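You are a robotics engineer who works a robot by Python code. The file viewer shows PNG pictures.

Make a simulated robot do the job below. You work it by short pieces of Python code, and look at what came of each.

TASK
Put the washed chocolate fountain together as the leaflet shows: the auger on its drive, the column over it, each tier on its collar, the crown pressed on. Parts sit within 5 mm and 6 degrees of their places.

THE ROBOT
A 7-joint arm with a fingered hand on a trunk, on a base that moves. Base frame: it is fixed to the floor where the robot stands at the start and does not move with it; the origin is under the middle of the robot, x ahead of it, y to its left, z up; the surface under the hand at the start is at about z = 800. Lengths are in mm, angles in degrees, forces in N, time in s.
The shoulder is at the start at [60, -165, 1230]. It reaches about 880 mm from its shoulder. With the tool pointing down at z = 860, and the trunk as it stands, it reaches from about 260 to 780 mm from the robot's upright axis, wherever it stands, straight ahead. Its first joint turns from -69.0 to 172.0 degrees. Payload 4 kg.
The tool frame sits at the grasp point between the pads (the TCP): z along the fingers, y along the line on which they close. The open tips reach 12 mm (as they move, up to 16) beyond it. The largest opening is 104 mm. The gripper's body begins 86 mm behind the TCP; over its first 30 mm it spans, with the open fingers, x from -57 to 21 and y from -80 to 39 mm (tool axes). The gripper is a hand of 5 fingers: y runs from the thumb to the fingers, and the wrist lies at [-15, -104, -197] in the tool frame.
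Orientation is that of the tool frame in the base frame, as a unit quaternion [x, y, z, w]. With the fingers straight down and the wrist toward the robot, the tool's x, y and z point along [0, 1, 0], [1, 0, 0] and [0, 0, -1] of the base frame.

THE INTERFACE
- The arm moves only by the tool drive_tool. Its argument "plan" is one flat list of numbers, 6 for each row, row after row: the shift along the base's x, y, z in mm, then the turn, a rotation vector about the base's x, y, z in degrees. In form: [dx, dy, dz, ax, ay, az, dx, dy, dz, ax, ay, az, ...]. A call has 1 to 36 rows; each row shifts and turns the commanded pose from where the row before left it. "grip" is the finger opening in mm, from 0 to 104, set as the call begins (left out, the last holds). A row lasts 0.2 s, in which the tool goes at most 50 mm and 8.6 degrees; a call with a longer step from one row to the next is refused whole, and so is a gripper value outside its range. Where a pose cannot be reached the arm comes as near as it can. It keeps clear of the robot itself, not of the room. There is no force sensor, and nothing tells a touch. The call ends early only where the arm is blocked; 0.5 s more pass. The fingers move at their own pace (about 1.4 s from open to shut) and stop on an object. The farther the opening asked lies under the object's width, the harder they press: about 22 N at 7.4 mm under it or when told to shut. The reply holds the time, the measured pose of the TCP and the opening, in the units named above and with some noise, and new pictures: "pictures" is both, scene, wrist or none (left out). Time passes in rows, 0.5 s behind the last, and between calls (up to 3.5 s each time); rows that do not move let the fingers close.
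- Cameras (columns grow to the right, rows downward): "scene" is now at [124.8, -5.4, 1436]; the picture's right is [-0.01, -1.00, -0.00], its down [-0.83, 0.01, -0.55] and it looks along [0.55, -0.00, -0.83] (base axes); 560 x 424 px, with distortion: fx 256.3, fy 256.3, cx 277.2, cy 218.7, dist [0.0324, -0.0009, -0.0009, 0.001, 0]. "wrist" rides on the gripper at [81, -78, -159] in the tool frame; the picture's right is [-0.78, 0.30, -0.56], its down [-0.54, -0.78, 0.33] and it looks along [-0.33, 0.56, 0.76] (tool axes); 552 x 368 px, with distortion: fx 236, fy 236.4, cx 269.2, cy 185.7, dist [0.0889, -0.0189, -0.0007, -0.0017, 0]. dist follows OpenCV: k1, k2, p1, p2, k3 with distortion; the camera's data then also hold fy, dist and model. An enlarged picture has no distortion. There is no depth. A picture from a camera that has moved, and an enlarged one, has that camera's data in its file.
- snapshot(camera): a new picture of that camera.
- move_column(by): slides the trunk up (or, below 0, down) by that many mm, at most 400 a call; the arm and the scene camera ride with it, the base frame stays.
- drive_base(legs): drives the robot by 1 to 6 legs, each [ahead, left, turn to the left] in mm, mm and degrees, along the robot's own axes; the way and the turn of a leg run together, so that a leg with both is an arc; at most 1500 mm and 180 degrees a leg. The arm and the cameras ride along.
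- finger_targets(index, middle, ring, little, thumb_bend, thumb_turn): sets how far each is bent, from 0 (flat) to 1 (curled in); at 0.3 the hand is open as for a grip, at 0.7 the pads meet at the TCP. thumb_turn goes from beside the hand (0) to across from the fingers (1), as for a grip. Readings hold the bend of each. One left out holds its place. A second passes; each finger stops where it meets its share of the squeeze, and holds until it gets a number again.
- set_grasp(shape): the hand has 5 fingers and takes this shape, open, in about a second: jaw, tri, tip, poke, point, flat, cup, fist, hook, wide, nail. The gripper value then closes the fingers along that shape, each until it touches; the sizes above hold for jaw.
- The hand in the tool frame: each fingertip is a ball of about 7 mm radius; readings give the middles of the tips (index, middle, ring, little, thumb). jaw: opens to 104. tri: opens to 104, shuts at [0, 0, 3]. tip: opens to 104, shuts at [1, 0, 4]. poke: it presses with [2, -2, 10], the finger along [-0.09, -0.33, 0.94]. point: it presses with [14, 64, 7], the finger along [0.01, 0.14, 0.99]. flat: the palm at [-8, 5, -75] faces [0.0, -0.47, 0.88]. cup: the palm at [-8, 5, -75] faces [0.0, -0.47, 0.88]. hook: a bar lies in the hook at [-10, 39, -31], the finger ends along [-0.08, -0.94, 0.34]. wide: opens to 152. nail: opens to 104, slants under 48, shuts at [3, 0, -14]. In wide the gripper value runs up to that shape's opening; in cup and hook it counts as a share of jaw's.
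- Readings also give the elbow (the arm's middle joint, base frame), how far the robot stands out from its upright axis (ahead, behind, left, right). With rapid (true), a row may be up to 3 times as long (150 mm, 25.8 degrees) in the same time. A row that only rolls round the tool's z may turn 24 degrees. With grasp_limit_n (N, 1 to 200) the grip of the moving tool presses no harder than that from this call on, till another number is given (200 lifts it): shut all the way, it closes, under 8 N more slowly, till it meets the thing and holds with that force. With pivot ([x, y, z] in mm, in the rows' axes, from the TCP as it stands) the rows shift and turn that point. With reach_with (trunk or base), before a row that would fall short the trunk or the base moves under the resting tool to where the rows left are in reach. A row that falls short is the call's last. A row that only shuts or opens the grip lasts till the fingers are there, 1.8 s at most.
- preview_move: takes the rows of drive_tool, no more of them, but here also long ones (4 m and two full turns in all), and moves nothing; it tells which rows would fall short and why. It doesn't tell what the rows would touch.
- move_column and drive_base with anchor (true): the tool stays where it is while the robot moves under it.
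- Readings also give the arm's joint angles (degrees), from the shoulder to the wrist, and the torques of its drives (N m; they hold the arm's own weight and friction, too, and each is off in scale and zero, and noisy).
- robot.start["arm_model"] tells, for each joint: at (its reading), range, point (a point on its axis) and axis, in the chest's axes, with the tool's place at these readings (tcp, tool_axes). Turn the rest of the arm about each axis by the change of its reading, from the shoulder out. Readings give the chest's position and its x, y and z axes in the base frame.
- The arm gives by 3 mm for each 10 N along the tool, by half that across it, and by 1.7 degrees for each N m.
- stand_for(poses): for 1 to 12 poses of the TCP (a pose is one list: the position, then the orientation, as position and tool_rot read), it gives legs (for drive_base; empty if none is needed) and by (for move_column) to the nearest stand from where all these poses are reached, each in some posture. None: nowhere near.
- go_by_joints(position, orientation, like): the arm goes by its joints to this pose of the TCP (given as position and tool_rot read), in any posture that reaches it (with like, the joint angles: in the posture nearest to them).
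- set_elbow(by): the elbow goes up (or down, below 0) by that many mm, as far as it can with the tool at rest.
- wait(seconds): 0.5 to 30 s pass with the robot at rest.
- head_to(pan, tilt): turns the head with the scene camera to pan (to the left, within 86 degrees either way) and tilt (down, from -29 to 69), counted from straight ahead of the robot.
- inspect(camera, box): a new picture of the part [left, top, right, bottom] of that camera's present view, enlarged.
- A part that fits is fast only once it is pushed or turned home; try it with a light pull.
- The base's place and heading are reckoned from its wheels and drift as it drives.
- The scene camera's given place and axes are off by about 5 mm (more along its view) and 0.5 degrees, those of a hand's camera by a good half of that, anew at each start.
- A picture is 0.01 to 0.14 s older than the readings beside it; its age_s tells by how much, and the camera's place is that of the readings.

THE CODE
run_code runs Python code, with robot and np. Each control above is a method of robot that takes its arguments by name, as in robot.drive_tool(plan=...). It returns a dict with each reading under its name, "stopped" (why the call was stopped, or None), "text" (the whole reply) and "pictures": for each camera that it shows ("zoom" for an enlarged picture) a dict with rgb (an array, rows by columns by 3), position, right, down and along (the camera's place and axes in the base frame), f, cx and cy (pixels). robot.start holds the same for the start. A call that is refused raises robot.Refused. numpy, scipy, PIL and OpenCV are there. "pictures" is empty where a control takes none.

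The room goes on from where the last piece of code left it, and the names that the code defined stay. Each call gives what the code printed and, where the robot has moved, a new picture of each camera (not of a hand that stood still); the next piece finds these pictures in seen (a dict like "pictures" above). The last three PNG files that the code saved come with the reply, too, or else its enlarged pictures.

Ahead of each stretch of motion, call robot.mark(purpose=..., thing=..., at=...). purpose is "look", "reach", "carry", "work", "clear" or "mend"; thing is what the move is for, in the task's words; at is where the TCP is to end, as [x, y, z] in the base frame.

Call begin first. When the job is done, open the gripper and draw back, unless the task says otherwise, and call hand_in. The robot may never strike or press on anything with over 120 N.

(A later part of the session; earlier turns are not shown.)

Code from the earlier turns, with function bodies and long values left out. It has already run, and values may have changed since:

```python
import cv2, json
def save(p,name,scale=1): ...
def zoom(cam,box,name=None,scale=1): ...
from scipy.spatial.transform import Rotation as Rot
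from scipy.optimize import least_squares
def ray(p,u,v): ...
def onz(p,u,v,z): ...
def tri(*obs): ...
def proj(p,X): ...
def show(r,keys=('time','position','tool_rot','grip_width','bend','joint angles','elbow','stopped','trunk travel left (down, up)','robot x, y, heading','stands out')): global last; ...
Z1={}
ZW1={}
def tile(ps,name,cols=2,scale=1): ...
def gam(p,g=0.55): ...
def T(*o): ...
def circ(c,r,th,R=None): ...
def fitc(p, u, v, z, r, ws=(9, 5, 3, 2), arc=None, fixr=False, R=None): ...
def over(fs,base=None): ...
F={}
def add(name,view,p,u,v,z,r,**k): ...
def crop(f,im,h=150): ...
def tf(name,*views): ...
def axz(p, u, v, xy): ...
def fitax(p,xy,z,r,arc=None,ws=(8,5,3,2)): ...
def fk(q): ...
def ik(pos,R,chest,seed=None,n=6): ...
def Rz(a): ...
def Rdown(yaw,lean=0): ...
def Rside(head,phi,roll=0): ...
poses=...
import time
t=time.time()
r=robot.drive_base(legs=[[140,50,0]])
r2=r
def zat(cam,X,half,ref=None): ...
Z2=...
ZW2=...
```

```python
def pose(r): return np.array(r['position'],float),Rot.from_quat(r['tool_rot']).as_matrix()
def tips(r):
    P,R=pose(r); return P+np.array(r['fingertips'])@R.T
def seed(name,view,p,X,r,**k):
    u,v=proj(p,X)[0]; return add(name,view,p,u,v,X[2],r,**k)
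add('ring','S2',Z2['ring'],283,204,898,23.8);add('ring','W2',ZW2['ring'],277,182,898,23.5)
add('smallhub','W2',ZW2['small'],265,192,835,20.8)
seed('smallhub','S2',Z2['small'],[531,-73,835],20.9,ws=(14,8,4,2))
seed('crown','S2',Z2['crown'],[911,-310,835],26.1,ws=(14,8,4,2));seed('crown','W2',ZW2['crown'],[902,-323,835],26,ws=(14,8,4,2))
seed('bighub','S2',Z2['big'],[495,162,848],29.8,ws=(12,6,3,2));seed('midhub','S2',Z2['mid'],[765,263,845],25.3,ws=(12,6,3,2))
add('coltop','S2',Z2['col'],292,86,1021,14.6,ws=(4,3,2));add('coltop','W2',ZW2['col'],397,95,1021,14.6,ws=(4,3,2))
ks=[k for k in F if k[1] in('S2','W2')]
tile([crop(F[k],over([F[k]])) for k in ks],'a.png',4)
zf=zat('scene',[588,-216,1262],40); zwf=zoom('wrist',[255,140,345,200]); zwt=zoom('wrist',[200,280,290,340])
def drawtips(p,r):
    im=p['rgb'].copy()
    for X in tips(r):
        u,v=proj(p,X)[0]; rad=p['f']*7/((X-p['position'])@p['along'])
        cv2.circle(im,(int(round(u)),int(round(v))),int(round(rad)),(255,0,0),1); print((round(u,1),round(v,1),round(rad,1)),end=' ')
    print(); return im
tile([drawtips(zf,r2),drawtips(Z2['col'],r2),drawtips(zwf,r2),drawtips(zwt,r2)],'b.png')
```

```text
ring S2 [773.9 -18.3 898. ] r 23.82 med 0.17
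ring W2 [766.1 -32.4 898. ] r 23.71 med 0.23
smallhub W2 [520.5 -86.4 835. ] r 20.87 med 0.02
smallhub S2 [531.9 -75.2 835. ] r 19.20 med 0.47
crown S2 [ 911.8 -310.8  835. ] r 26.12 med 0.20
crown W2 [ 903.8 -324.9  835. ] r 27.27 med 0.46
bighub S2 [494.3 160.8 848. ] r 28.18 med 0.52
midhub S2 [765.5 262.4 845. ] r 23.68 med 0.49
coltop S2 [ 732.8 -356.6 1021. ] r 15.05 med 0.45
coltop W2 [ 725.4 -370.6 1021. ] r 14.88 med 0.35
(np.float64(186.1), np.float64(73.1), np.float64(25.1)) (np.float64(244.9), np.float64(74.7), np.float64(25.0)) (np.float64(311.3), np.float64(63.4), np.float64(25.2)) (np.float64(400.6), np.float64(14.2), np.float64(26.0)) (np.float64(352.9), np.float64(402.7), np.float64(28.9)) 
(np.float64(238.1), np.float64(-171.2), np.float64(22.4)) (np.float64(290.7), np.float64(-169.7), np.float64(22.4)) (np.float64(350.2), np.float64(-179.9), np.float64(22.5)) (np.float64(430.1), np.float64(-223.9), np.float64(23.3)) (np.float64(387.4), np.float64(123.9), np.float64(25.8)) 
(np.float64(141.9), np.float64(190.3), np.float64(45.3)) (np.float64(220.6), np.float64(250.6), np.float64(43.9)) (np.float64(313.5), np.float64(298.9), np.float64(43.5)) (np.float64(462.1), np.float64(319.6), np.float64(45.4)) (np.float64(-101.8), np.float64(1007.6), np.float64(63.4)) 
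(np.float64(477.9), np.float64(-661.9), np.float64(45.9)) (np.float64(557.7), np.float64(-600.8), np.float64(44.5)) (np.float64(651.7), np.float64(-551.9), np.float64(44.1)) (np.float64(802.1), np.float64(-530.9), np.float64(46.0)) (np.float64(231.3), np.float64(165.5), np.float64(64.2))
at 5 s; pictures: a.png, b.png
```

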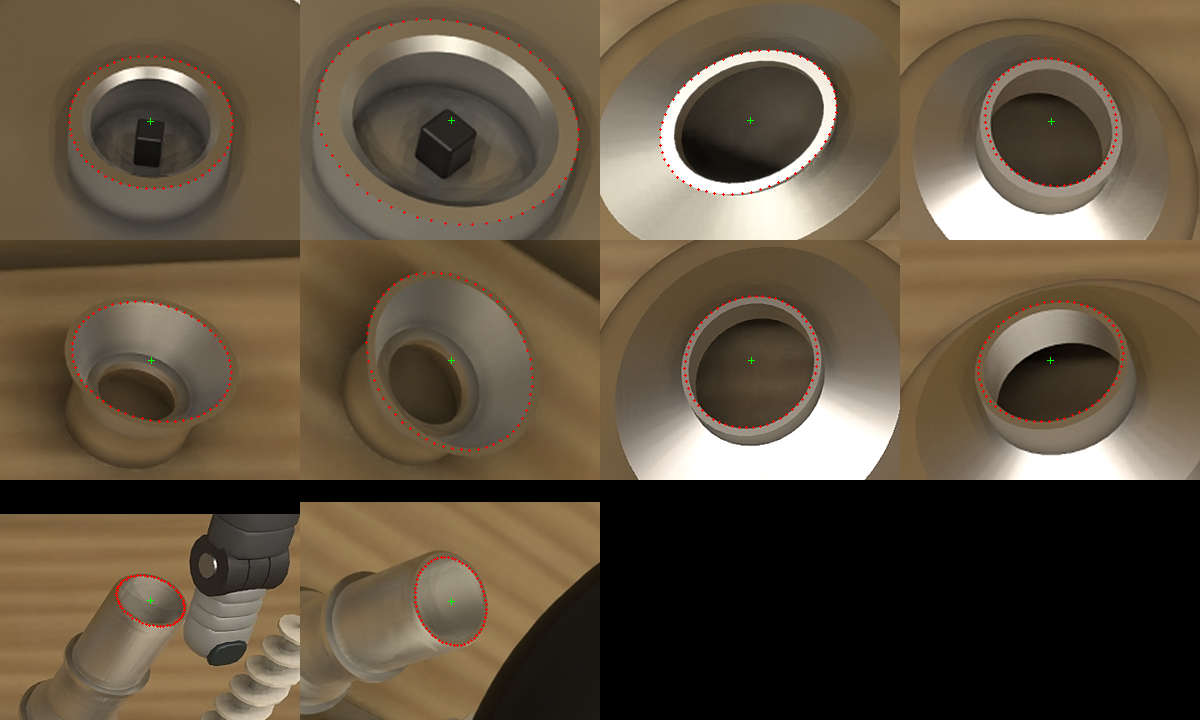

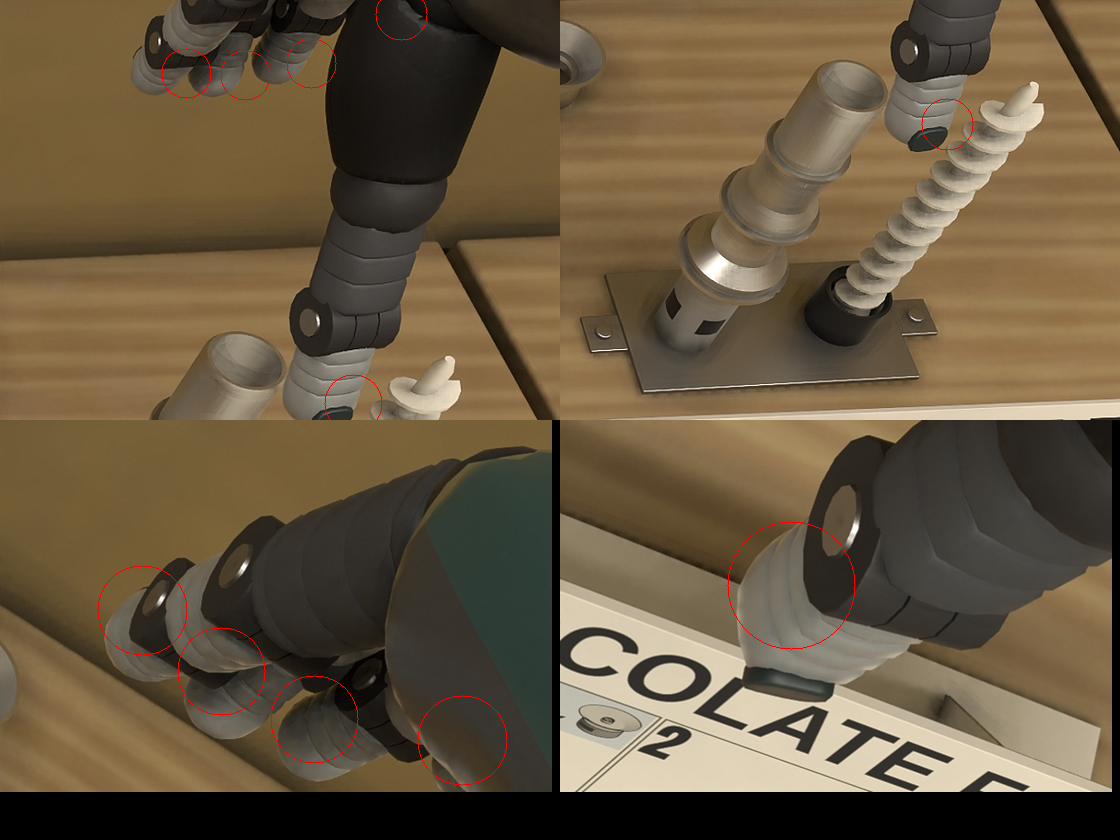

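```python
OBS=[]  # (name, view, picture, u, v, sigma_px, ang or None)
for (n,v),f in F.items():
    good=f['med']<0.3
    OBS.append((n,v,f['p'],*f['uv'],0.7 if good else 2.0,f['ang'] if good and n in('ring','smallhub','crown') else None))
OBS+= [('augtip','S1',Z1['col'],470,92,1.5,None),('augtip','S2',Z2['col'],474,84,1.5,None),
 ('scrL','S2',Z2['col'],43.5,330,1,None),('scrR','S2',Z2['col'],356,314,1,None),('scrL','W2',ZW2['col'],17.5,151.5,1,None),('scrR','W2',ZW2['col'],348,312.5,1,None),
 ('scrL','W1',ZW1['col'],69.5,183,1,None),('scrR','W1',ZW1['col'],308,319,1,None),
 ('plFL','S2',Z2['col'],83.5,390.5,1,None),('plFL','W2',ZW2['col'],8.5,249.5,1,None),('plFL','W1',ZW1['col'],63,248,1,None),
 ('plBL','S2',Z2['col'],45,274,1,None),('plBL','W2',ZW2['col'],72,86,1,None),('plBL','W1',ZW1['col'],108,144,1,None),('plBL','S1',Z1['col'],39.5,350,1,None)]
tp=tips(r2)
KOBS=[('S2',zf,tp[0],155,72,3),('S2',zf,tp[1],213,73,3),('S2',zf,tp[2],277,61,3),('S2',zf,tp[4],318,396,4),
      ('W2',zwf,tp[0],150,217,4),('W2',zwf,tp[1],228,276,4),('W2',zwf,tp[2],320,320,4),('W2',zwt,tp[4],252,197,8)]
def axes(p): return np.stack([p['right'],p['down'],p['along']],1)
def corr(p,m,e=None,od=None):
    A=axes(p); pos=np.array(p['position'])+A@m[3:]; A=A@Rot.from_rotvec(np.radians(m[:3])).as_matrix()
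    if e is not None:
        A=Rot.from_rotvec(np.radians(e[:3])).as_matrix()@A; pos=pos+e[3:]
    if od is not None:
        A=Rz(od[2])@A; pos=Rz(od[2])@pos+[od[0],od[1],0]
    q=dict(p);q.update(position=pos,right=A[:,0],down=A[:,1],along=A[:,2]);return q
PTS={}
def BA(verbose=True):
    global MS,MW,EV,PTS,RAD
    names=sorted({o[0] for o in OBS}); views=sorted({o[1] for o in OBS}|{o[0] for o in KOBS})
    X0=[];R0_=[]
    for n in names:
        ob=[o for o in OBS if o[0]==n]
        if n in PTS: X=PTS[n]
        else:
            X=tri(*[(o[2],o[3],o[4]) for o in ob])[0]
        X0.append(X); a=[o[6]*np.linalg.norm(X-o[2]['position']) for o in ob if o[6]]; R0_.append(np.mean(a) if a else 0)
    nv=len(views);nn=len(names)
    def un(x): return x[:6],x[6:12],x[12:15],x[15:15+6*nv].reshape(nv,6),x[15+6*nv:15+6*nv+3*nn].reshape(nn,3),x[15+6*nv+3*nn:]
    def res(x):
        ms,mw,od,ev,X,rad=un(x); out=[ms/[.5,.5,.5,4,4,6],mw/[.35,.35,.35,2.5,2.5,3.5],od/[3,3,.2],(rad-R0_)/20]
        for v,e in zip(views,ev): out.append(e/([.04,.04,.04,.5,.5,.5] if v[0]=='S' else [.15,.15,.15,.7,.7,.7]))
        for n,v,p,u,w,s,a in OBS:
            c=corr(p,ms if v[0]=='S' else mw,ev[views.index(v)],od if v[1:] in('0','1') else None);k=names.index(n)
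            out.append((proj(c,X[k])[0]-[u,w])/s)
            if a: out.append([(rad[k]/np.linalg.norm(X[k]-c['position'])/a-1)/0.005])
        for v,p,Xk,u,w,s in KOBS:
            c=corr(p,ms if v[0]=='S' else mw); out.append((proj(c,Xk)[0]-[u,w])/s)
        return np.concatenate(out)
    o=least_squares(res,np.r_[np.zeros(15+6*nv),np.ravel(X0),R0_],loss='soft_l1',f_scale=2,x_scale='jac',max_nfev=25)
    MS,MW,od,ev,X,rad=un(o.x);EV=dict(zip(views,ev));PTS=dict(zip(names,X));RAD=dict(zip(names,rad))
    sd=np.sqrt(np.diag(np.linalg.inv(o.jac.T@o.jac)));sX=un(sd)[4]
    if verbose:
        print('cost',o.cost,len(o.fun),'MS',np.round(MS,2).tolist(),'MW',np.round(MW,2).tolist(),'od',np.round(od,2).tolist())
        for n,x,rr,s in zip(names,X,rad,sX): print(n,x,'r %.1f'%rr,'sd',s)
    return o
o=BA(); print(np.round(o.fun[-16:],1))
```

```text
cost 19.947108979119538 182 MS [0.09, 0.4, 0.13, 2.39, 2.07, -2.85] MW [0.32, 0.06, 0.3, -1.42, -2.64, -1.56] od [-0.57, -0.66, -0.07]
augtip [ 733.  -454.7 1018.8] r 0.0 sd [4.3 4.  4.8]
bighub [493.4 153.9 847.5] r 0.0 sd [2.7 2.3 4.1]
coltop [ 729.2 -365.7 1023.2] r -0.0 sd [1.9 1.7 2.1]
crown [ 914.2 -324.3  831.2] r 26.4 sd [2.6 2.3 3.4]
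midhub [766.7 253.9 842.4] r 0.0 sd [3.8 2.6 4.8]
plBL [ 767.5 -329.6  802.5] r 0.0 sd [2.4 2.2 3.6]
plFL [ 688.5 -333.   804. ] r 0.0 sd [2.2 2.2 3.7]
ring [773.3 -27.3 897.5] r 23.9 sd [2.  1.7 2.8]
scrL [ 727.3 -318.4  805.6] r -0.0 sd [2.3 2.2 3.8]
scrR [ 734.8 -500.7  807.6] r 0.0 sd [2.8 3.2 4.4]
smallhub [525.8 -82.  841.8] r 20.7 sd [1.7 1.8 2.6]
[ 0.2 -0.4  0.2 -0.2  0.7  0.1  0.2  0.  -0.3 -0.3 -0.3 -0.3 -0.2  0.5
 -0.5 -0.4]
at 5 s; pictures: none, as the robot has not moved
```

```python
def C(p,kind,v=None): return corr(p,MS if kind=='S' else MW,EV.get(v))
cS=C(Z2['col'],'S','S2');cW=C(ZW2['col'],'W','W2')
f1=fitc(cS,299,292,833,16.5,ws=(4,3,2),arc=[(-120,120)]);f2=fitc(cW,302,268,833,16.5,ws=(4,3,2),arc=[(-100,100)])
print(f1['c'],f1['r'],f2['c'],f2['r'])
f3=fitc(cS,280,317,803,16.5,ws=(5,3,2),arc=[(-80,80)]);f4=fitc(cW,271,275,803,16.5,ws=(5,3,2),arc=[(-80,80)])
print(f3['c'],f3['r'],f4['c'],f4['r'])
f5=fitc(cS,129,324,803,16,ws=(5,3,2),arc=[(-80,80)]);f6=fitc(cW,110,196,803,16,ws=(5,3,2),arc=[(-80,80)])
print('col bottom',f5['c'],f5['r'],f6['c'],f6['r'])
cup=(f3['c']+f4['c'])[:2]/2
print('tip',axz(cS,474,84,cup))
for uv in [(484,104),(452,112),(451,131)]: print(onz(cS,*uv,998))
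tile([over([f1,f3,f5]),over([f2,f4,f6])],'a.png')
def rows_for(P0,R0_,wps,v=40,w=7.5,ease=True):
    # wps: list of (pos,R); smooth path through them, rows of at most v mm and w degrees
    Ps=[np.array(P0,float)]+[np.array(a,float) for a,b in wps]; Rs=[R0_]+[b for a,b in wps]
    L=[max(np.linalg.norm(Ps[i+1]-Ps[i])/v,np.degrees(Rot.from_matrix(Rs[i+1]@Rs[i].T).magnitude())/w,1e-6) for i in range(len(wps))]
    S=np.r_[0,np.cumsum(L)];tot=S[-1]
    n=int(np.ceil(tot))
    prof=np.ones(n)
    if ease and n>=3: prof=np.r_[.4,.8,np.ones(n-2),.7,.3]
    s=np.cumsum(prof)/prof.sum()*tot
    rows=[];Pp,Rp=Ps[0],Rs[0]
    for x in s:
        i=min(np.searchsorted(S,x-1e-9)-1,len(L)-1);i=max(i,0);a=(x-S[i])/L[i]
        P=Ps[i]+a*(Ps[i+1]-Ps[i]);R=Rot.from_rotvec(a*Rot.from_matrix(Rs[i+1]@Rs[i].T).as_rotvec()).as_matrix()@Rs[i]
        rows.append(np.r_[P-Pp,np.degrees(Rot.from_matrix(R@Rp.T).as_rotvec())]);Pp,Rp=P,R
    return np.array(rows)
CP,CR=pose(r2)
def prev(wps,**k):
    rows=rows_for(CP,CR,wps,**k); r=robot.preview_move(plan=[float(x) for x in rows.ravel()]); print(len(rows),r['text'])
prev([([733,-453,1060],Rdown(0)),([733,-453,975],Rdown(0))])
```

```text
[ 735.3 -457.4  833. ] 17.540760191504553 [ 735.3 -456.5  833. ] 17.108324333963726
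[ 734.2 -456.   803. ] 17.871482565345538 [ 734.  -455.9  803. ] 17.910104255745395
col bottom [ 735.  -370.9  803. ] 17.65507013470428 [ 731.8 -369.2  803. ] 17.783587118984553
tip (np.float64(1017.5), 0.1)
[ 737.6 -472.5  998. ]
[ 732.9 -455.3  998. ]
[ 721.5 -450.7  998. ]
13 would fall short: row 10, 11, 12, 13 (row 10: joint 1, 5 at its end (1 is at the shoulder); short by 10.0 mm and 0.0 degrees; another posture of the arm reaches the last pose; with reach_with the robot looks for a place from which the rows are in reach)
fingertips at the last pose, as now bent (base frame): [[788.0, -446.0, 973.0], [789.0, -463.0, 972.0], [789.0, -480.0, 976.0], [787.0, -495.0, 995.0], [671.0, -452.0, 973.0]]
at 5 s; pictures: scene, wrist, a.png
```

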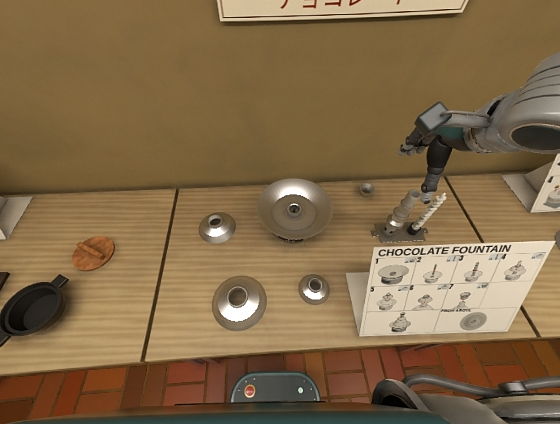

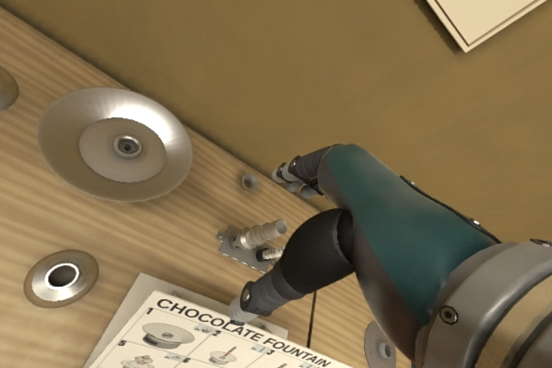

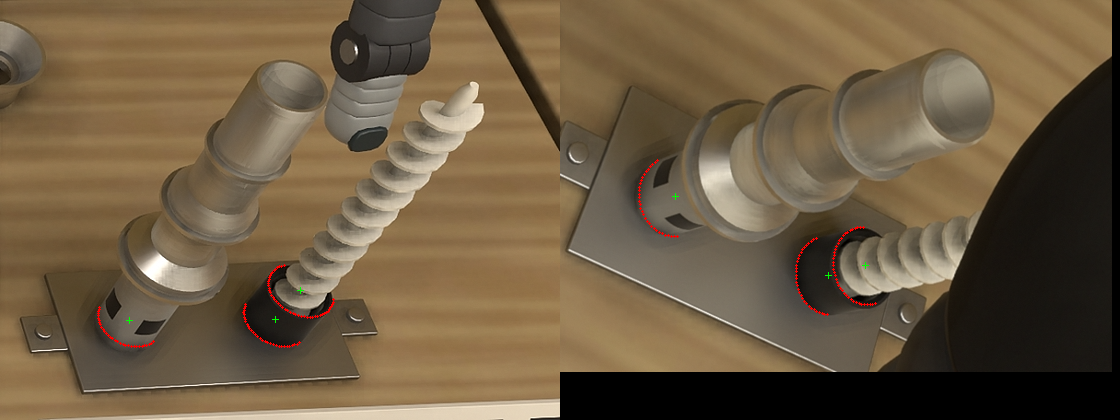

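```python
def chest(r): return np.array(r['chest position']),np.array(r['chest axes']).T
def fkw(q,r):
    c,A=chest(r);p,R,pts=fk(np.array(q,float));return c+A@p,A@R,c+pts@A.T
print(fkw(r2['joint angles'],r2)[0],r2['position'])
ch=chest(r2)[0]
for yaw in (0,-15,-30):
  for P in ([734,-454,1085],[734,-454,975],[773,-27,1060],[773,-27,1300]):
    q,e,pts=ik(np.array(P,float),Rdown(yaw),ch,seed=[45,55,-50,80,55,-55,10],n=1);print(yaw,P,'%.1f'%e,np.round(q),np.round(pts[3]))
qa,e,pts=ik(np.array([734,-454,1085.]),Rdown(0),ch,seed=[45,55,-50,80,55,-55,10],n=1)
qs=np.array(r2['joint angles'])
for a in np.linspace(0,1,11):
    p,R,pts=fkw(qs+a*(qa-qs),r2);print(round(a,1),np.round(p),np.round(R[:,2],2).tolist(),np.round(pts[3]))
```

```text
[ 587.3 -212.9 1260.7] [588.5, -216.7, 1259.3]
0 [734, -454, 1085] 0.0 [ 41.  65. -37.  68.  75. -52.  -7.] [ 313. -420. 1295.]
0 [734, -454, 975] 0.0 [ 31.  53. -26.  56.  69. -46. -18.] [ 326. -382. 1229.]
0 [773, -27, 1060] 0.0 [ 62.  33. -74.  90.  36. -68.  60.] [ 463. -288. 1269.]
0 [773, -27, 1300] 0.0 [ 94.  35. -79.  93.  63. -83.  57.] [ 488. -296. 1424.]
-15 [734, -454, 1085] 0.0 [ 43.  67. -43.  74.  62. -52.  20.] [ 310. -424. 1303.]
-15 [734, -454, 975] 0.0 [ 33.  57. -38.  63.  57. -42.  14.] [ 321. -395. 1246.]
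-15 [773, -27, 1060] 0.0 [ 67.  30. -81.  88.  34. -76.  78.] [ 479. -272. 1285.]
-15 [773, -27, 1300] 0.0 [ 97.  32. -84.  91.  61. -89.  73.] [ 496. -279. 1441.]
-30 [734, -454, 1085] 0.0 [ 44.  65. -44.  77.  49. -58.  42.] [ 316. -421. 1300.]
-30 [734, -454, 975] 0.0 [ 35.  57. -43.  66.  42. -47.  42.] [ 325. -395. 1249.]
-30 [773, -27, 1060] 0.0 [ 72.  26. -88.  85.  37. -83.  94.] [ 498. -251. 1306.]
-30 [773, -27, 1300] 0.0 [100.  28. -88.  88.  62. -96.  87.] [ 505. -256. 1458.]
0.0 [ 587. -213. 1261.] [-0.0, -0.0, -1.0] [ 244. -409. 1569.]
0.1 [ 614. -262. 1273.] [0.06, 0.0, -1.0] [ 227. -426. 1542.]
0.2 [ 633. -311. 1277.] [0.1, 0.0, -0.99] [ 216. -438. 1512.]
0.3 [ 647. -357. 1273.] [0.13, 0.0, -0.99] [ 210. -448. 1480.]
0.4 [ 657. -397. 1259.] [0.14, 0.0, -0.99] [ 209. -454. 1447.]
0.5 [ 665. -430. 1237.] [0.14, 0.01, -0.99] [ 215. -457. 1415.]
0.6 [ 675. -453. 1208.] [0.12, 0.02, -0.99] [ 225. -456. 1384.]
0.7 [ 686. -466. 1176.] [0.1, 0.02, -1.0] [ 241. -452. 1356.]
0.8 [ 699. -470. 1143.] [0.07, 0.02, -1.0] [ 261. -445. 1330.]
0.9 [ 715. -465. 1111.] [0.03, 0.02, -1.0] [ 285. -434. 1309.]
1.0 [ 733. -453. 1082.] [-0.0, 0.0, -1.0] [ 313. -420. 1293.]
at 5 s; pictures: none, as the robot has not moved
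```

```python
def quat(R): return [float(x) for x in Rot.from_matrix(R).as_quat()]
robot.mark(purpose='reach',thing='auger',at=[734,-454,975])
r=robot.set_grasp(shape='tri')
r=robot.go_by_joints(position=[734,-454,1085],orientation=quat(Rdown(0)),like=[float(x) for x in qa]); show(r); print(r['fingertips'],r['chest position'])
CP,CR=np.array([734,-454,1085.]),Rdown(0)
```

```text
time : 8.6
position : [733.8, -453.9, 1084.4]
tool_rot : [0.708, 0.706, -0.001, 0.0]
grip_width : 102.0
bend : [0.31, 0.3, 0.95, 0.96, 0.3, 0.97]
joint angles : [40.6, 65.1, -36.8, 70.0, 73.1, -52.7, -5.2]
elbow : [308.6, -422.5, 1296.1]
stopped : None
trunk travel left (down, up) : [-894.0, 16.0]
robot x, y, heading : [135.4, 48.0, -0.2]
stands out : [673.0, 240.0, 240.0, 563.0]
[[8.3, 57.8, 3.4], [-9.3, 59.3, 3.9], [-26.2, -7.0, -54.7], [-35.6, -8.5, -61.2], [-0.6, -59.6, 1.9]] [139.9, 41.5, 1399.8]
at 9 s; pictures: scene, wrist
```

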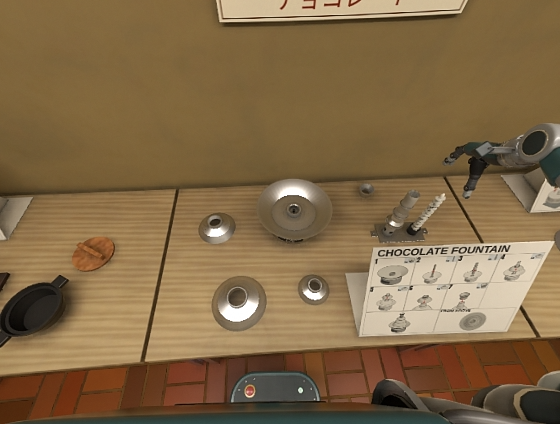

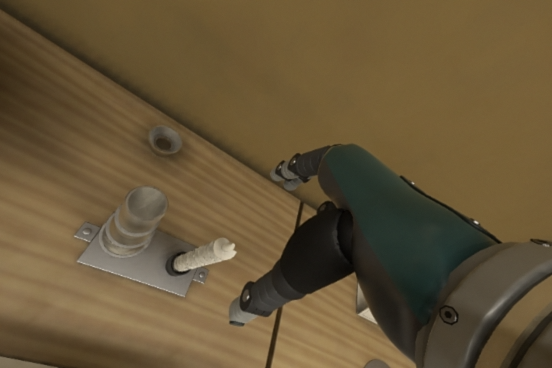

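```python
r3=r;S3=seen['scene'];W3=seen['wrist']
ZW3=dict(aug=zoom('wrist',[160,222,250,282]),col=zoom('wrist',[70,178,200,266]),crown=zoom('wrist',[130,116,200,162]),pl=zoom('wrist',[70,205,215,302]))
Z3=dict(fing=zat('scene',[734,-454,1090],36),col=zat('scene',[735,-410,915],44))
save(ZW3['aug'],'a.png',2)
tile([ZW3['col'],ZW3['crown'],ZW3['pl'],drawtips(C(Z3['fing'],'S'),r3)],'b.png')
```

```text
(np.float64(149.4), np.float64(110.4), np.float64(18.8)) (np.float64(194.1), np.float64(108.0), np.float64(18.7)) (np.float64(420.2), np.float64(120.6), np.float64(21.2)) (np.float64(463.7), np.float64(109.1), np.float64(21.4)) (np.float64(306.2), np.float64(353.8), np.float64(20.6))
at 9 s; pictures: a.png, b.png
```

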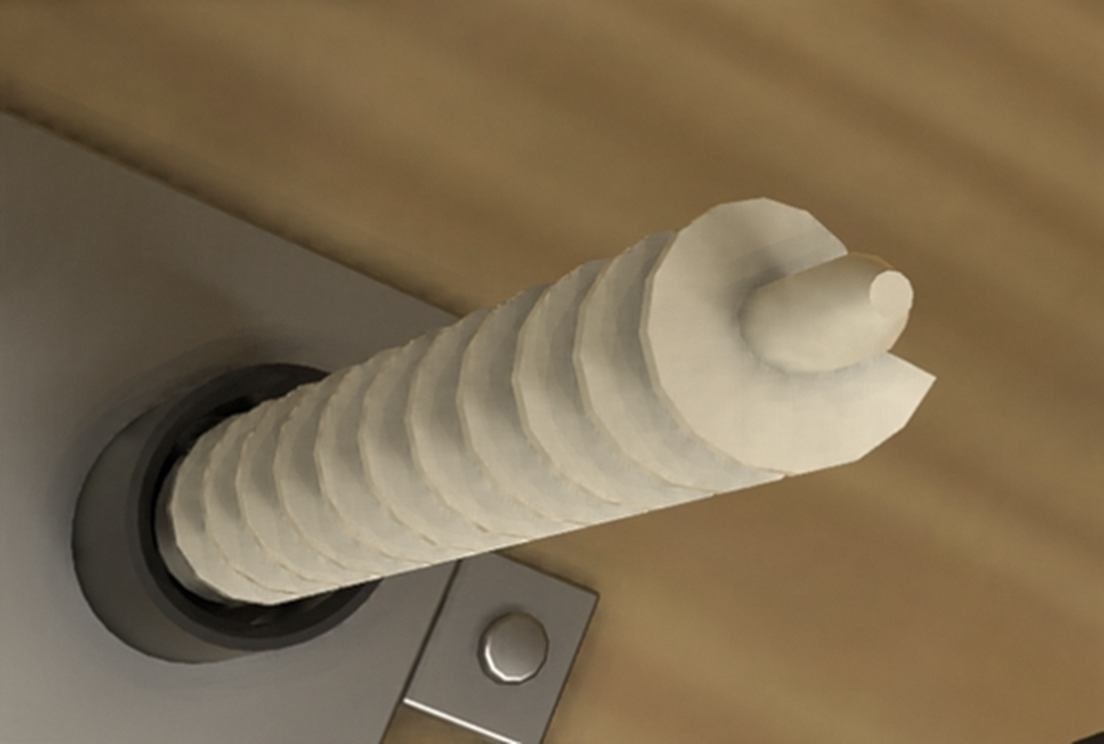

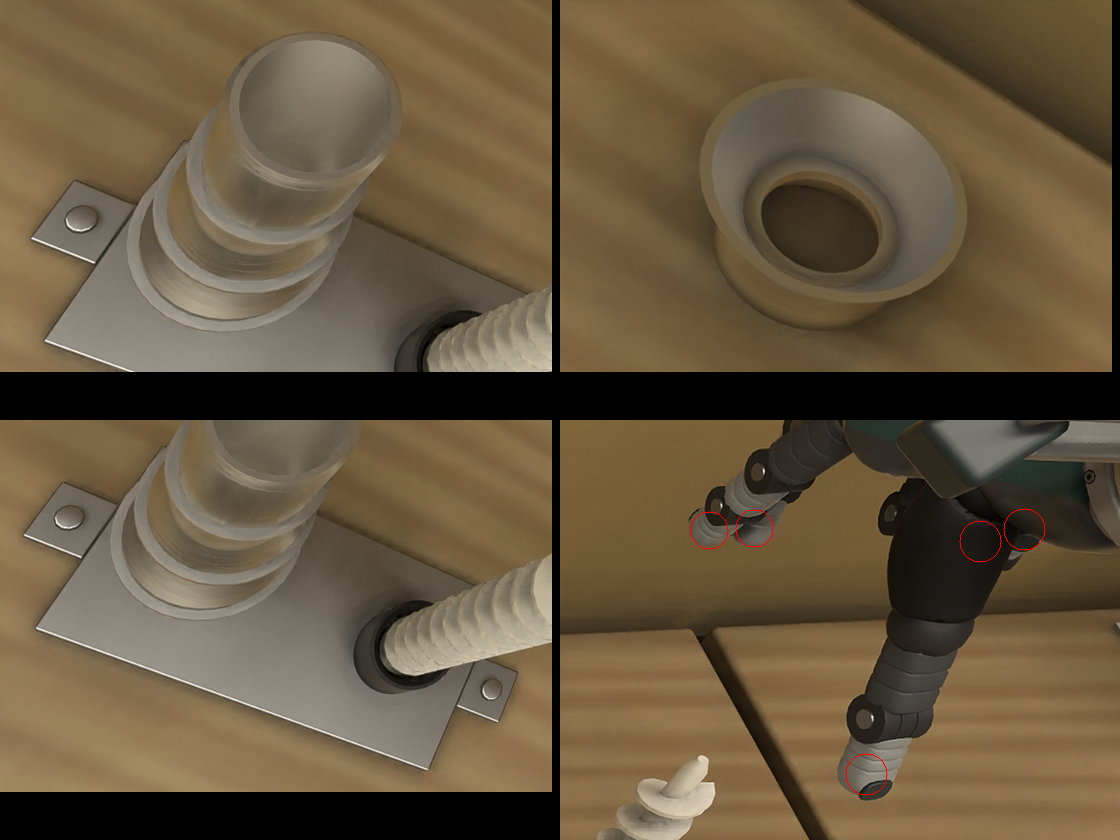

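```python
def obsc(name,view,p,u,v,z,r,ang=True,s=0.7,**k):
    f=fitc(C(p,view[0]),u,v,z,r,**k); print(name,view,f['c'],'r %.2f med %.2f'%(f['r'],f['med']))
    OBS.append((name,view,p,*f['uv'],s,f['ang'] if ang else None)); return f
fa=obsc('coltop','W3',ZW3['col'],316,106,1023,14,ang=False,ws=(5,3,2))
fb=obsc('crown','W3',ZW3['crown'],273,188,831,26.3,ws=(5,3,2))
OBS+=[('augtip','W3',ZW3['aug'],445.5,146,1,None),('scrR','W3',ZW3['aug'],258,323.5,1,None),('scrL','W3',ZW3['col'],82,218,1,None),('plFL','W3',ZW3['col'],45,341,1,None),
('plFR','W3',ZW3['pl'],428,349,1,None),('plFR','S2',Z2['col'],359,376.5,1,None),('plFR','W1',ZW1['col'],277,365,1,None),
('flend','W3',ZW3['aug'],467,188.5,1,None),('flend','S2',Z2['col'],483,103.5,1,None),('flend','S1',Z1['col'],483,117.5,1,None)]
tp=tips(r3);KOBS+=[('S3',Z3['fing'],tp[0],148,110,3),('S3',Z3['fing'],tp[1],195,108,3),('S3',Z3['fing'],tp[4],303,354,3)]
o=BA(); print(EV['W3'])
d=PTS['flend']-PTS['augtip'];print('flight end',d,np.degrees(np.arctan2(d[1],d[0])))
cW=C(ZW3['aug'],'W','W3')
f1=fitc(cW,137,252,833,17.5,ws=(5,3,2),arc=[(-120,120)]);f2=fitc(cW,108,264,803,17.5,ws=(5,3,2),arc=[(-80,80)]);print(f1['c'],f1['r'],f2['c'],f2['r'])
# peg yaw
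cW=C(ZW2['ring'],'W','W2');cS=C(Z2['ring'],'S','S2')
pegz=tri((cW,279,187),(cS,283,212));print(pegz)
cs=np.array([onz(cW,u,v,pegz[0][2]) for u,v in [(279,170),(305,186),(278,205),(253,188)]]);print(cs,[round(np.degrees(np.arctan2(*(cs[i]-cs[i-1])[[1,0]])),1) for i in range(4)])
tile([over([fa]),over([fb]),over([f1,f2])],'a.png')
```

```text
coltop W3 [ 730.6 -364.1 1023. ] r 14.10 med 0.11
crown W3 [ 915.1 -322.5  831. ] r 26.38 med 0.05
cost 24.0990436015152 227 MS [0.06, 0.38, 0.04, 2.67, 2.31, -3.41] MW [0.39, 0.03, 0.23, -1.26, -2.27, -1.94] od [-0.18, -0.65, -0.04]
augtip [ 733.5 -453.9 1019.1] r 0.0 sd [1.3 1.3 1.8]
bighub [492.8 154.3 847.2] r -0.0 sd [2.6 1.8 3.7]
coltop [ 729.7 -364.9 1023.3] r -0.0 sd [1.2 1.  1.4]
crown [ 914.4 -323.2  831.2] r 26.4 sd [1.9 1.3 2.2]
flend [ 734.  -466.5 1003.6] r 0.0 sd [1.3 1.3 1.7]
midhub [766.2 254.9 841.7] r 0.0 sd [3.5 2.1 4.3]
plBL [ 768.  -328.9  802.2] r -0.0 sd [2.  1.5 2.8]
plFL [ 689.2 -332.8  803.1] r -0.0 sd [1.5 1.4 2.1]
plFR [ 696.8 -491.1  803.2] r -0.0 sd [1.5 1.8 2.4]
ring [773.1 -26.5 897.3] r 23.9 sd [1.7 1.2 2.1]
scrL [ 728.2 -318.2  804.3] r 0.0 sd [1.6 1.4 2.2]
scrR [ 736.4 -501.4  805.6] r 0.0 sd [1.6 1.8 2.5]
smallhub [525.6 -81.7 841.8] r 20.7 sd [1.6 1.3 2.1]
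[-0.  -0.  -0.  -0.6 -0.7  0.2]
flight end [  0.5 -12.6 -15.4] -87.70040302359985
[ 735.1 -455.8  833. ] 17.518801249527247 [ 734.4 -454.9  803. ] 18.01192945152264
(array([773.2, -26.2, 893.4]), [0.6, 0.6])
[[777.2 -23.7 893.4]
 [777.2 -29.4 893.4]
 [770.1 -28.  893.4]
 [770.4 -22.3 893.4]] [np.float64(-11.2), np.float64(-90.4), np.float64(168.8), np.float64(86.1)]
at 9 s; pictures: a.png
```

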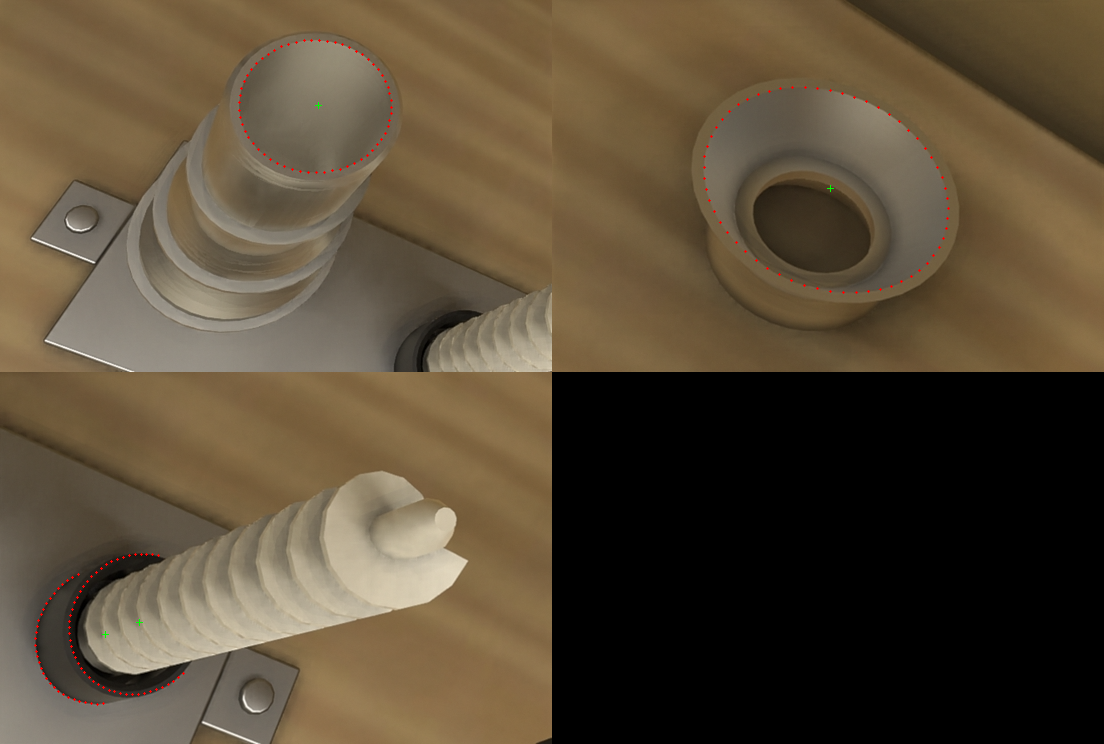

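```python
def go(wps,grip=None,v=40,w=7.5,ease=True,hold=0,quiet=False,**k):
    global CP,CR,last
    rows=rows_for(CP,CR,wps,v=v,w=w,ease=ease)
    if hold: rows=np.r_[rows,np.zeros((hold,6))]
    assert len(rows)<=36,len(rows)
    if grip is not None:k['grip']=grip
    r=robot.drive_tool(plan=[float(x) for x in rows.ravel()],**k); last=r
    CP,CR=np.array(wps[-1][0],float),wps[-1][1]; rep(r); return r
def rep(r):
    P,R=pose(r)
    print('t',r['time'],'pos',P,'dev',P-CP,'rotdev',np.degrees(Rot.from_matrix(R@CR.T).as_rotvec()),'grip',r['grip_width'],'stopped',r['stopped'])
    print('   q',r['joint angles'],'tau',r['joint torques'],'elbow',r['elbow'])
def grip(g,n=1,**k):
    global last
    r=robot.drive_tool(plan=[0.]*6*n,grip=g,**k); last=r; rep(r); print('   tips',r['fingertips'],r['bend']); return r
r=go([([733.7,-454.3,981],Rdown(0))],grip=60,v=30)
r=grip(0,grasp_limit_n=14)
```

```text
t 10.3 pos [ 733.5 -454.5  981. ] dev [-0.2 -0.2  0. ] rotdev [ 0.1  0.1 -0.2] grip 59.4 stopped None
   q [36.3, 58.1, -39.9, 59.1, 75.0, -41.7, -12.5] tau [14.03, 11.69, 5.9, 2.8, 0.12, 0.77, 0.05] elbow [322.1, -398.2, 1255.2]
t 12.4 pos [ 733.7 -454.6  981. ] dev [ 0.  -0.3  0. ] rotdev [ 0.1  0.1 -0.2] grip 16.8 stopped None
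   q [36.4, 58.1, -39.9, 59.1, 74.9, -41.7, -12.5] tau [13.23, 12.08, 5.9, 3.22, 0.12, 0.82, 0.05] elbow [322.1, -398.2, 1255.2]
   tips [[8.9, 12.8, 4.5], [-9.6, 14.1, 3.5], [-25.3, -7.2, -58.3], [-35.8, -9.8, -64.0], [0.3, -18.4, 2.8]] [0.65, 0.64, 0.96, 0.98, 0.62, 1.0]
at 12 s; pictures: scene, wrist
```

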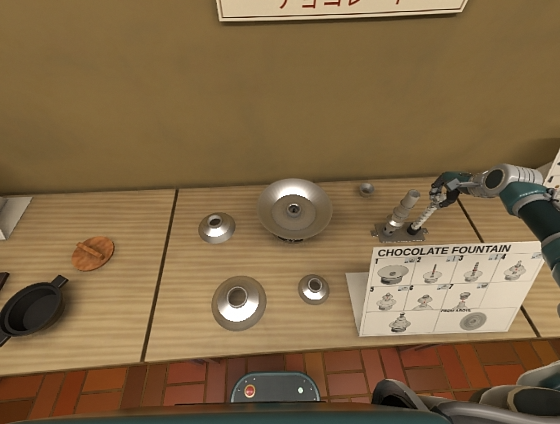

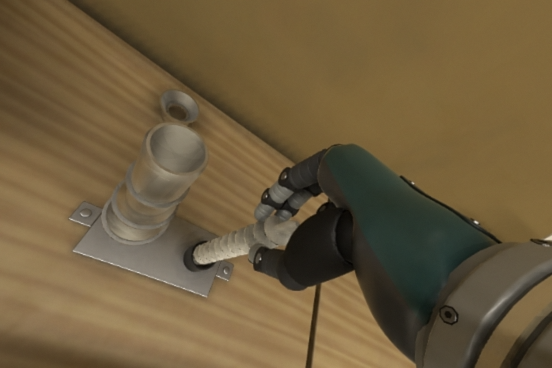

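```python
r4=r
ZW4=dict(aug=zoom('wrist',[175,180,325,282]),col=zoom('wrist',[80,115,260,250]));Z4=dict(aug=zat('scene',[734,-454,930],40))
save(ZW4['aug'],'a.png',2);save(Z4['aug'],'b.png',2)
```

```text
at 12 s; pictures: a.png, b.png
```

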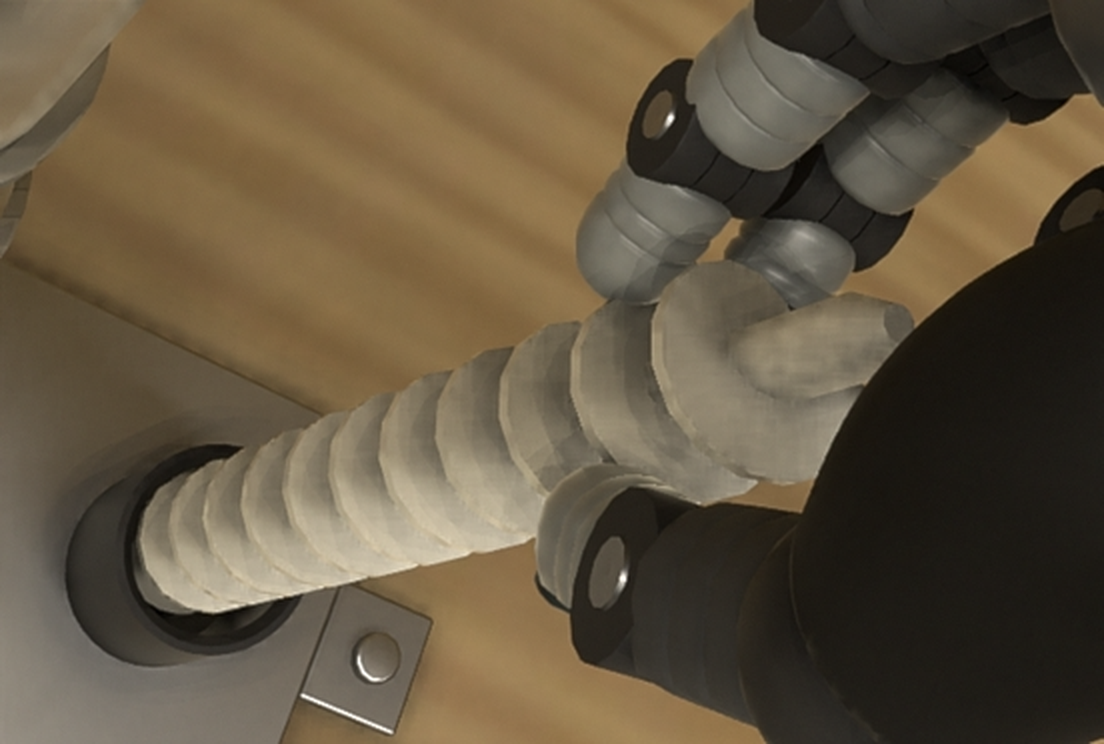

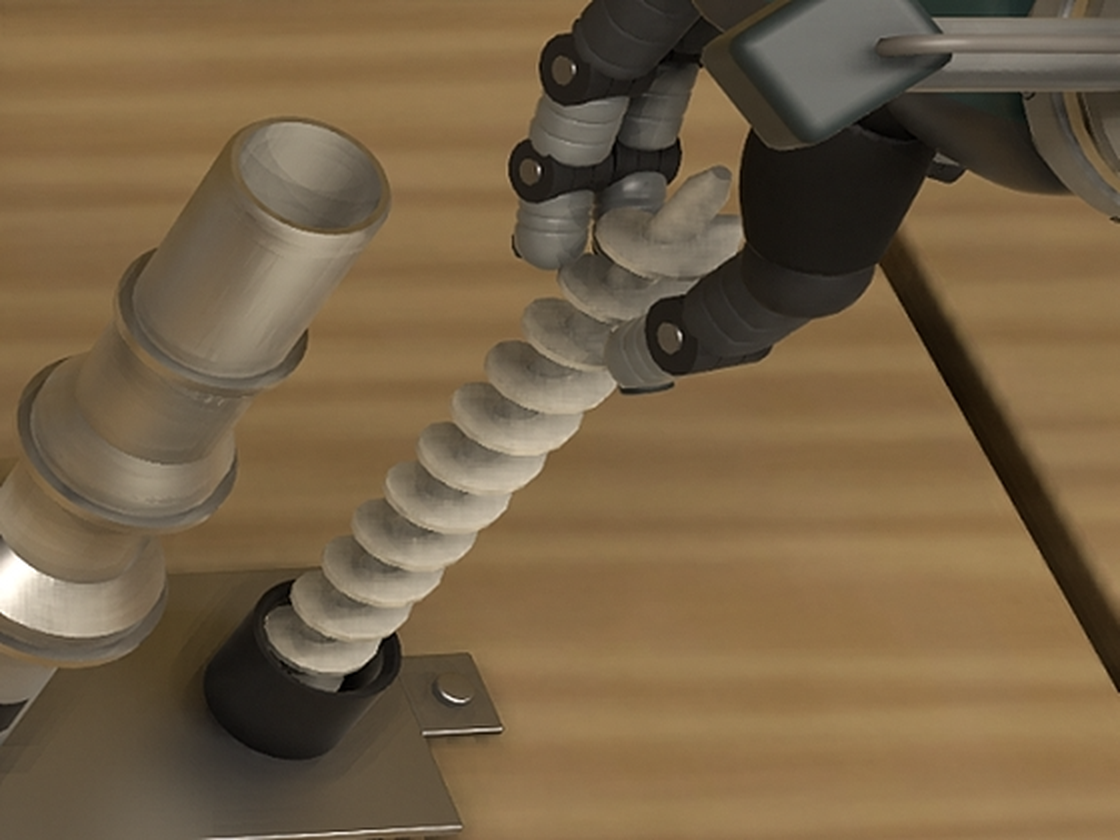

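```python
robot.mark(purpose='carry',thing='auger',at=[773,-27,1062])
r=go([([733.7,-454.3,1035],Rdown(0)),([765,-450,1125],Rdown(0))],v=25); r5=r; print(r['fingertips'])
P,R=pose(r)
ZW5=dict(aug=zoom('wrist',[175,180,325,282]));Z5=dict(aug=zat('scene',P+[0,0,-70],56))
save(ZW5['aug'],'a.png',2);save(Z5['aug'],'b.png',2)
```

```text
t 14.5 pos [ 764.8 -450.5 1124.1] dev [-0.2 -0.5 -0.9] rotdev [-0.1  0.1 -0.2] grip 16.0 stopped None
   q [50.4, 60.9, -38.0, 64.7, 70.5, -59.3, -6.8] tau [15.0, 8.79, 6.42, 2.86, 0.06, 0.8, 0.01] elbow [344.6, -408.8, 1299.5]
[[8.9, 12.8, 4.5], [-9.6, 14.1, 3.5], [-25.2, -3.2, -65.2], [-37.7, -6.1, -71.0], [0.3, -18.4, 2.8]]
at 14 s; pictures: scene, wrist, a.png, b.png
```

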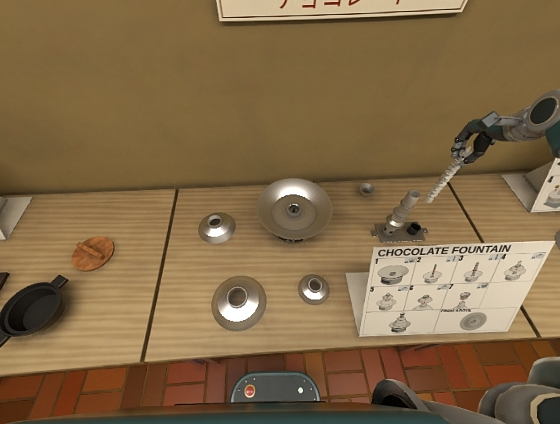

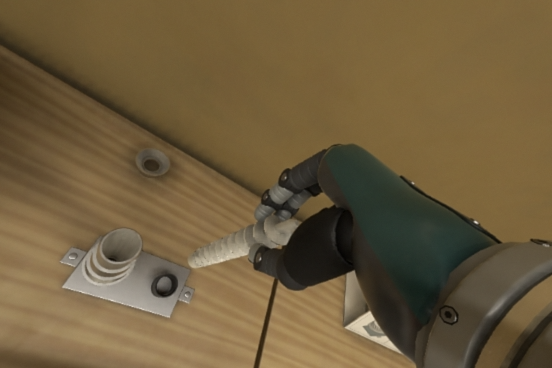

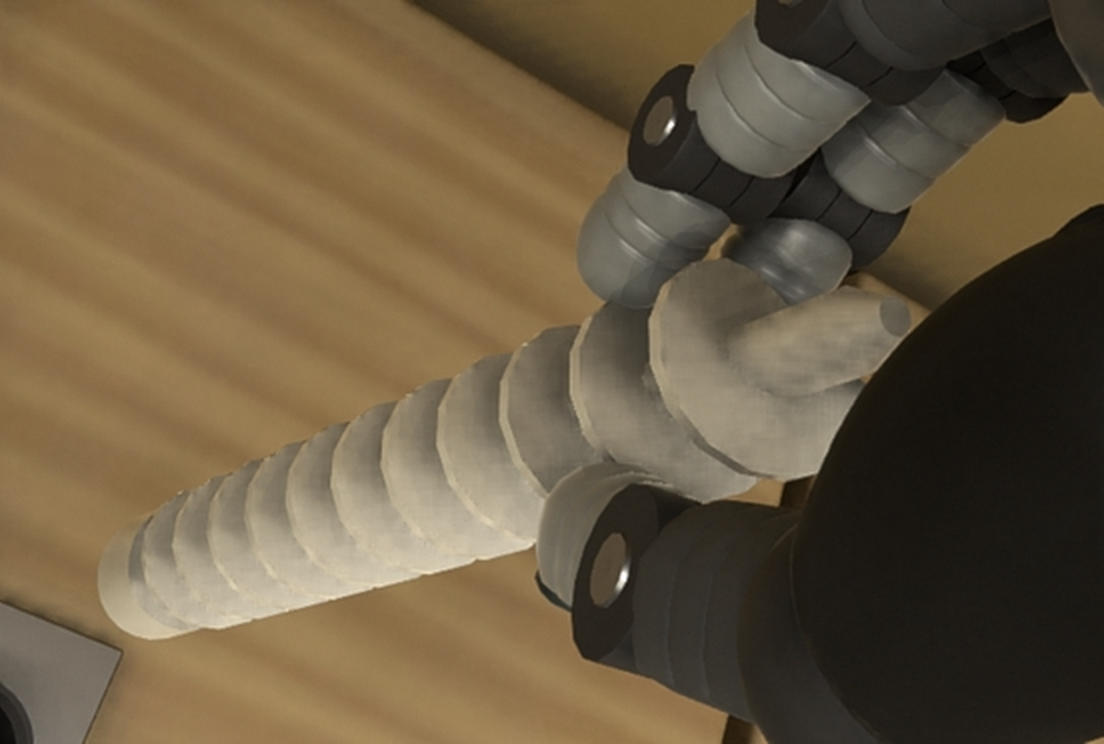

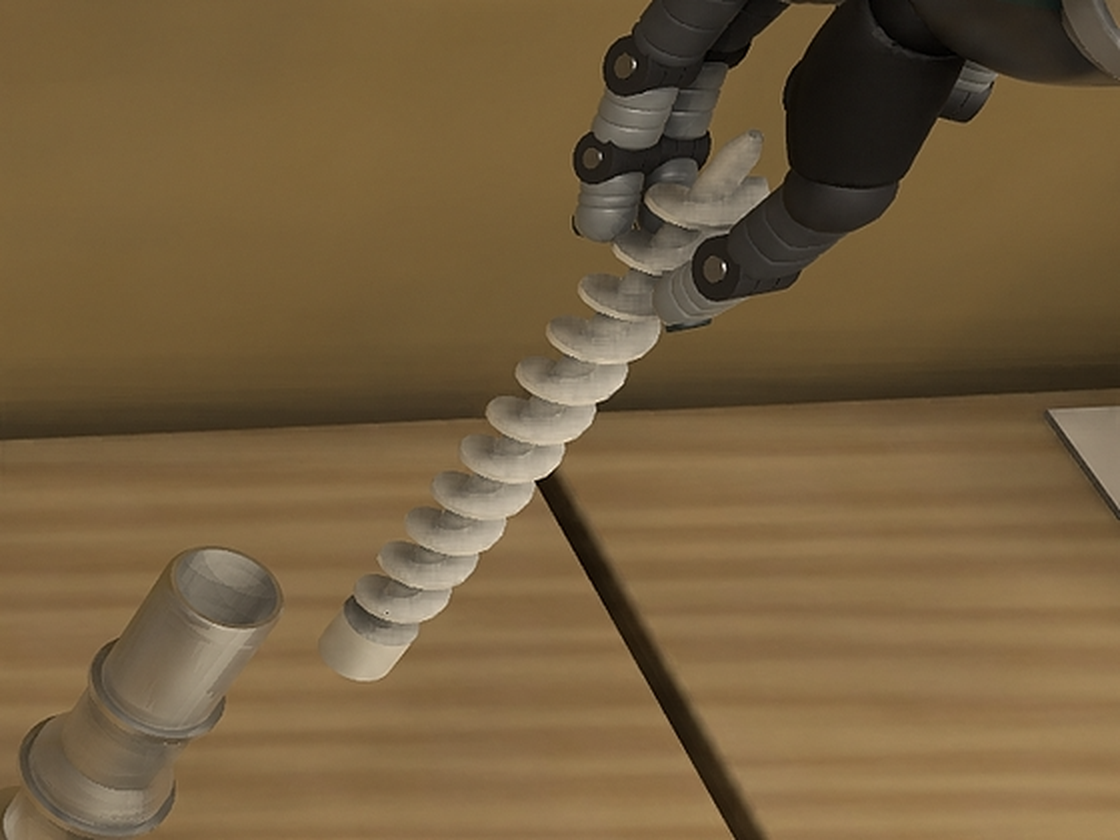

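```python
cW=C(ZW5['aug'],'W');cS=C(Z5['aug'],'S')
fw=fitc(cW,77,290,P[2]-178,11,ws=(5,3,2),arc=[(-85,85)]);fs_=fitc(cS,179,325,P[2]-178,11,ws=(5,3,2),arc=[(-80,80)])
print(fw['c'],fw['r'],fw['med'],fs_['c'],fs_['r'],fs_['med'])
hb,e=tri((cW,*fw['uv']),(cS,*fs_['uv']));print('hub',hb,e,'tool',R.T@(hb-P), 'W only',R.T@(fw['c']-P))
tp_,e=tri((cW,447,157.5),(cS,377,67));print('tip',tp_,e,'tool',R.T@(tp_-P),'W only',R.T@(onz(cW,447,157.5,P[2]+38)-P))
tile([over([fw]),over([fs_])],'a.png')
```

```text
[ 763.7 -450.9  946.1] 11.400469103989813 0.054393251333906927 [ 763.8 -452.6  946.1] 11.29740670599254 0.09152502410293836
hub [ 762.9 -450.9  947.7] [0.6, 0.6] tool [ -0.2  -1.6 176.4] W only [ -0.1  -0.9 178. ]
tip [ 765.3 -451.1 1161.1] [0.5, 0.5] tool [ -0.7   0.5 -37. ] W only [  0.4   0.1 -38. ]
at 14 s; pictures: a.png
```

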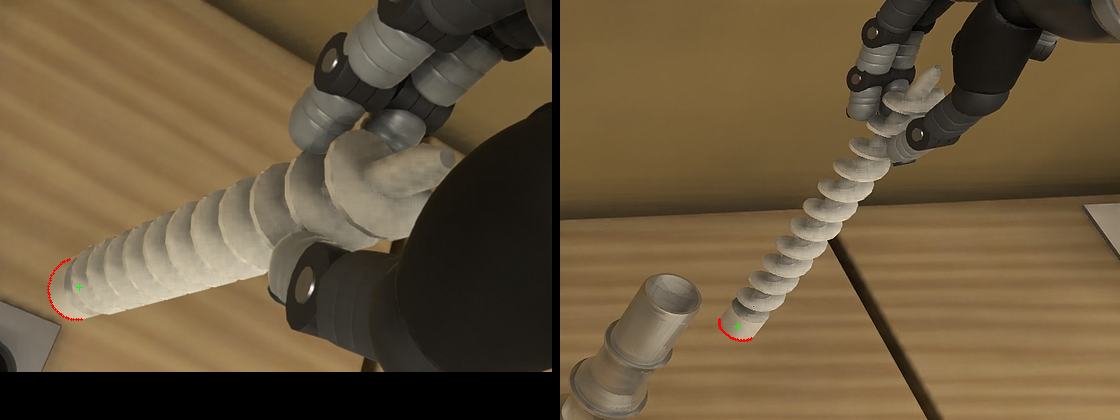

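```python
wps=[([800,-400,1128],Rdown(-1)),([800,-320,1128],Rdown(-2)),([776,-70,1122],Rdown(-8)),([774,-26.5,1108],Rdown(-8)),([774,-26.5,1086],Rdown(-8))]
prev(wps)
r=go(wps,v=36); r6=r
P,R=pose(r)
def look(X,hs=24,hw=30):
    return zat('scene',X,hs,C(seen['scene'],'S')),zat('wrist',X,hw,C(seen['wrist'],'W'))
seen=r['pictures'] if r['pictures'] else seen
sn=lambda: dict(scene=robot.snapshot(camera='scene')['pictures']['scene'],wrist=robot.snapshot(camera='wrist')['pictures']['wrist'])
seen=sn()
a6,b6=look([773,-27,905],24,36)
tile([a6,b6],'a.png',2,1.5)
```

```text
14 every row is in reach
fingertips at the last pose, as now bent (base frame): [[788.0, -20.0, 1082.0], [787.0, -38.0, 1082.0], [767.0, -51.0, 1152.0], [763.0, -63.0, 1157.0], [755.0, -24.0, 1083.0]]
t 18.0 pos [ 772.6  -24.4 1085.7] dev [-1.4  2.1 -0.3] rotdev [ 0.2 -0.   0.1] grip 15.7 stopped None
   q [53.5, 27.0, -57.0, 91.1, 26.0, -82.7, 57.2] tau [18.78, 0.84, 5.88, 3.88, -0.6, 0.48, 0.03] elbow [452.9, -257.8, 1224.9]
at 18 s; pictures: scene, wrist, a.png
```

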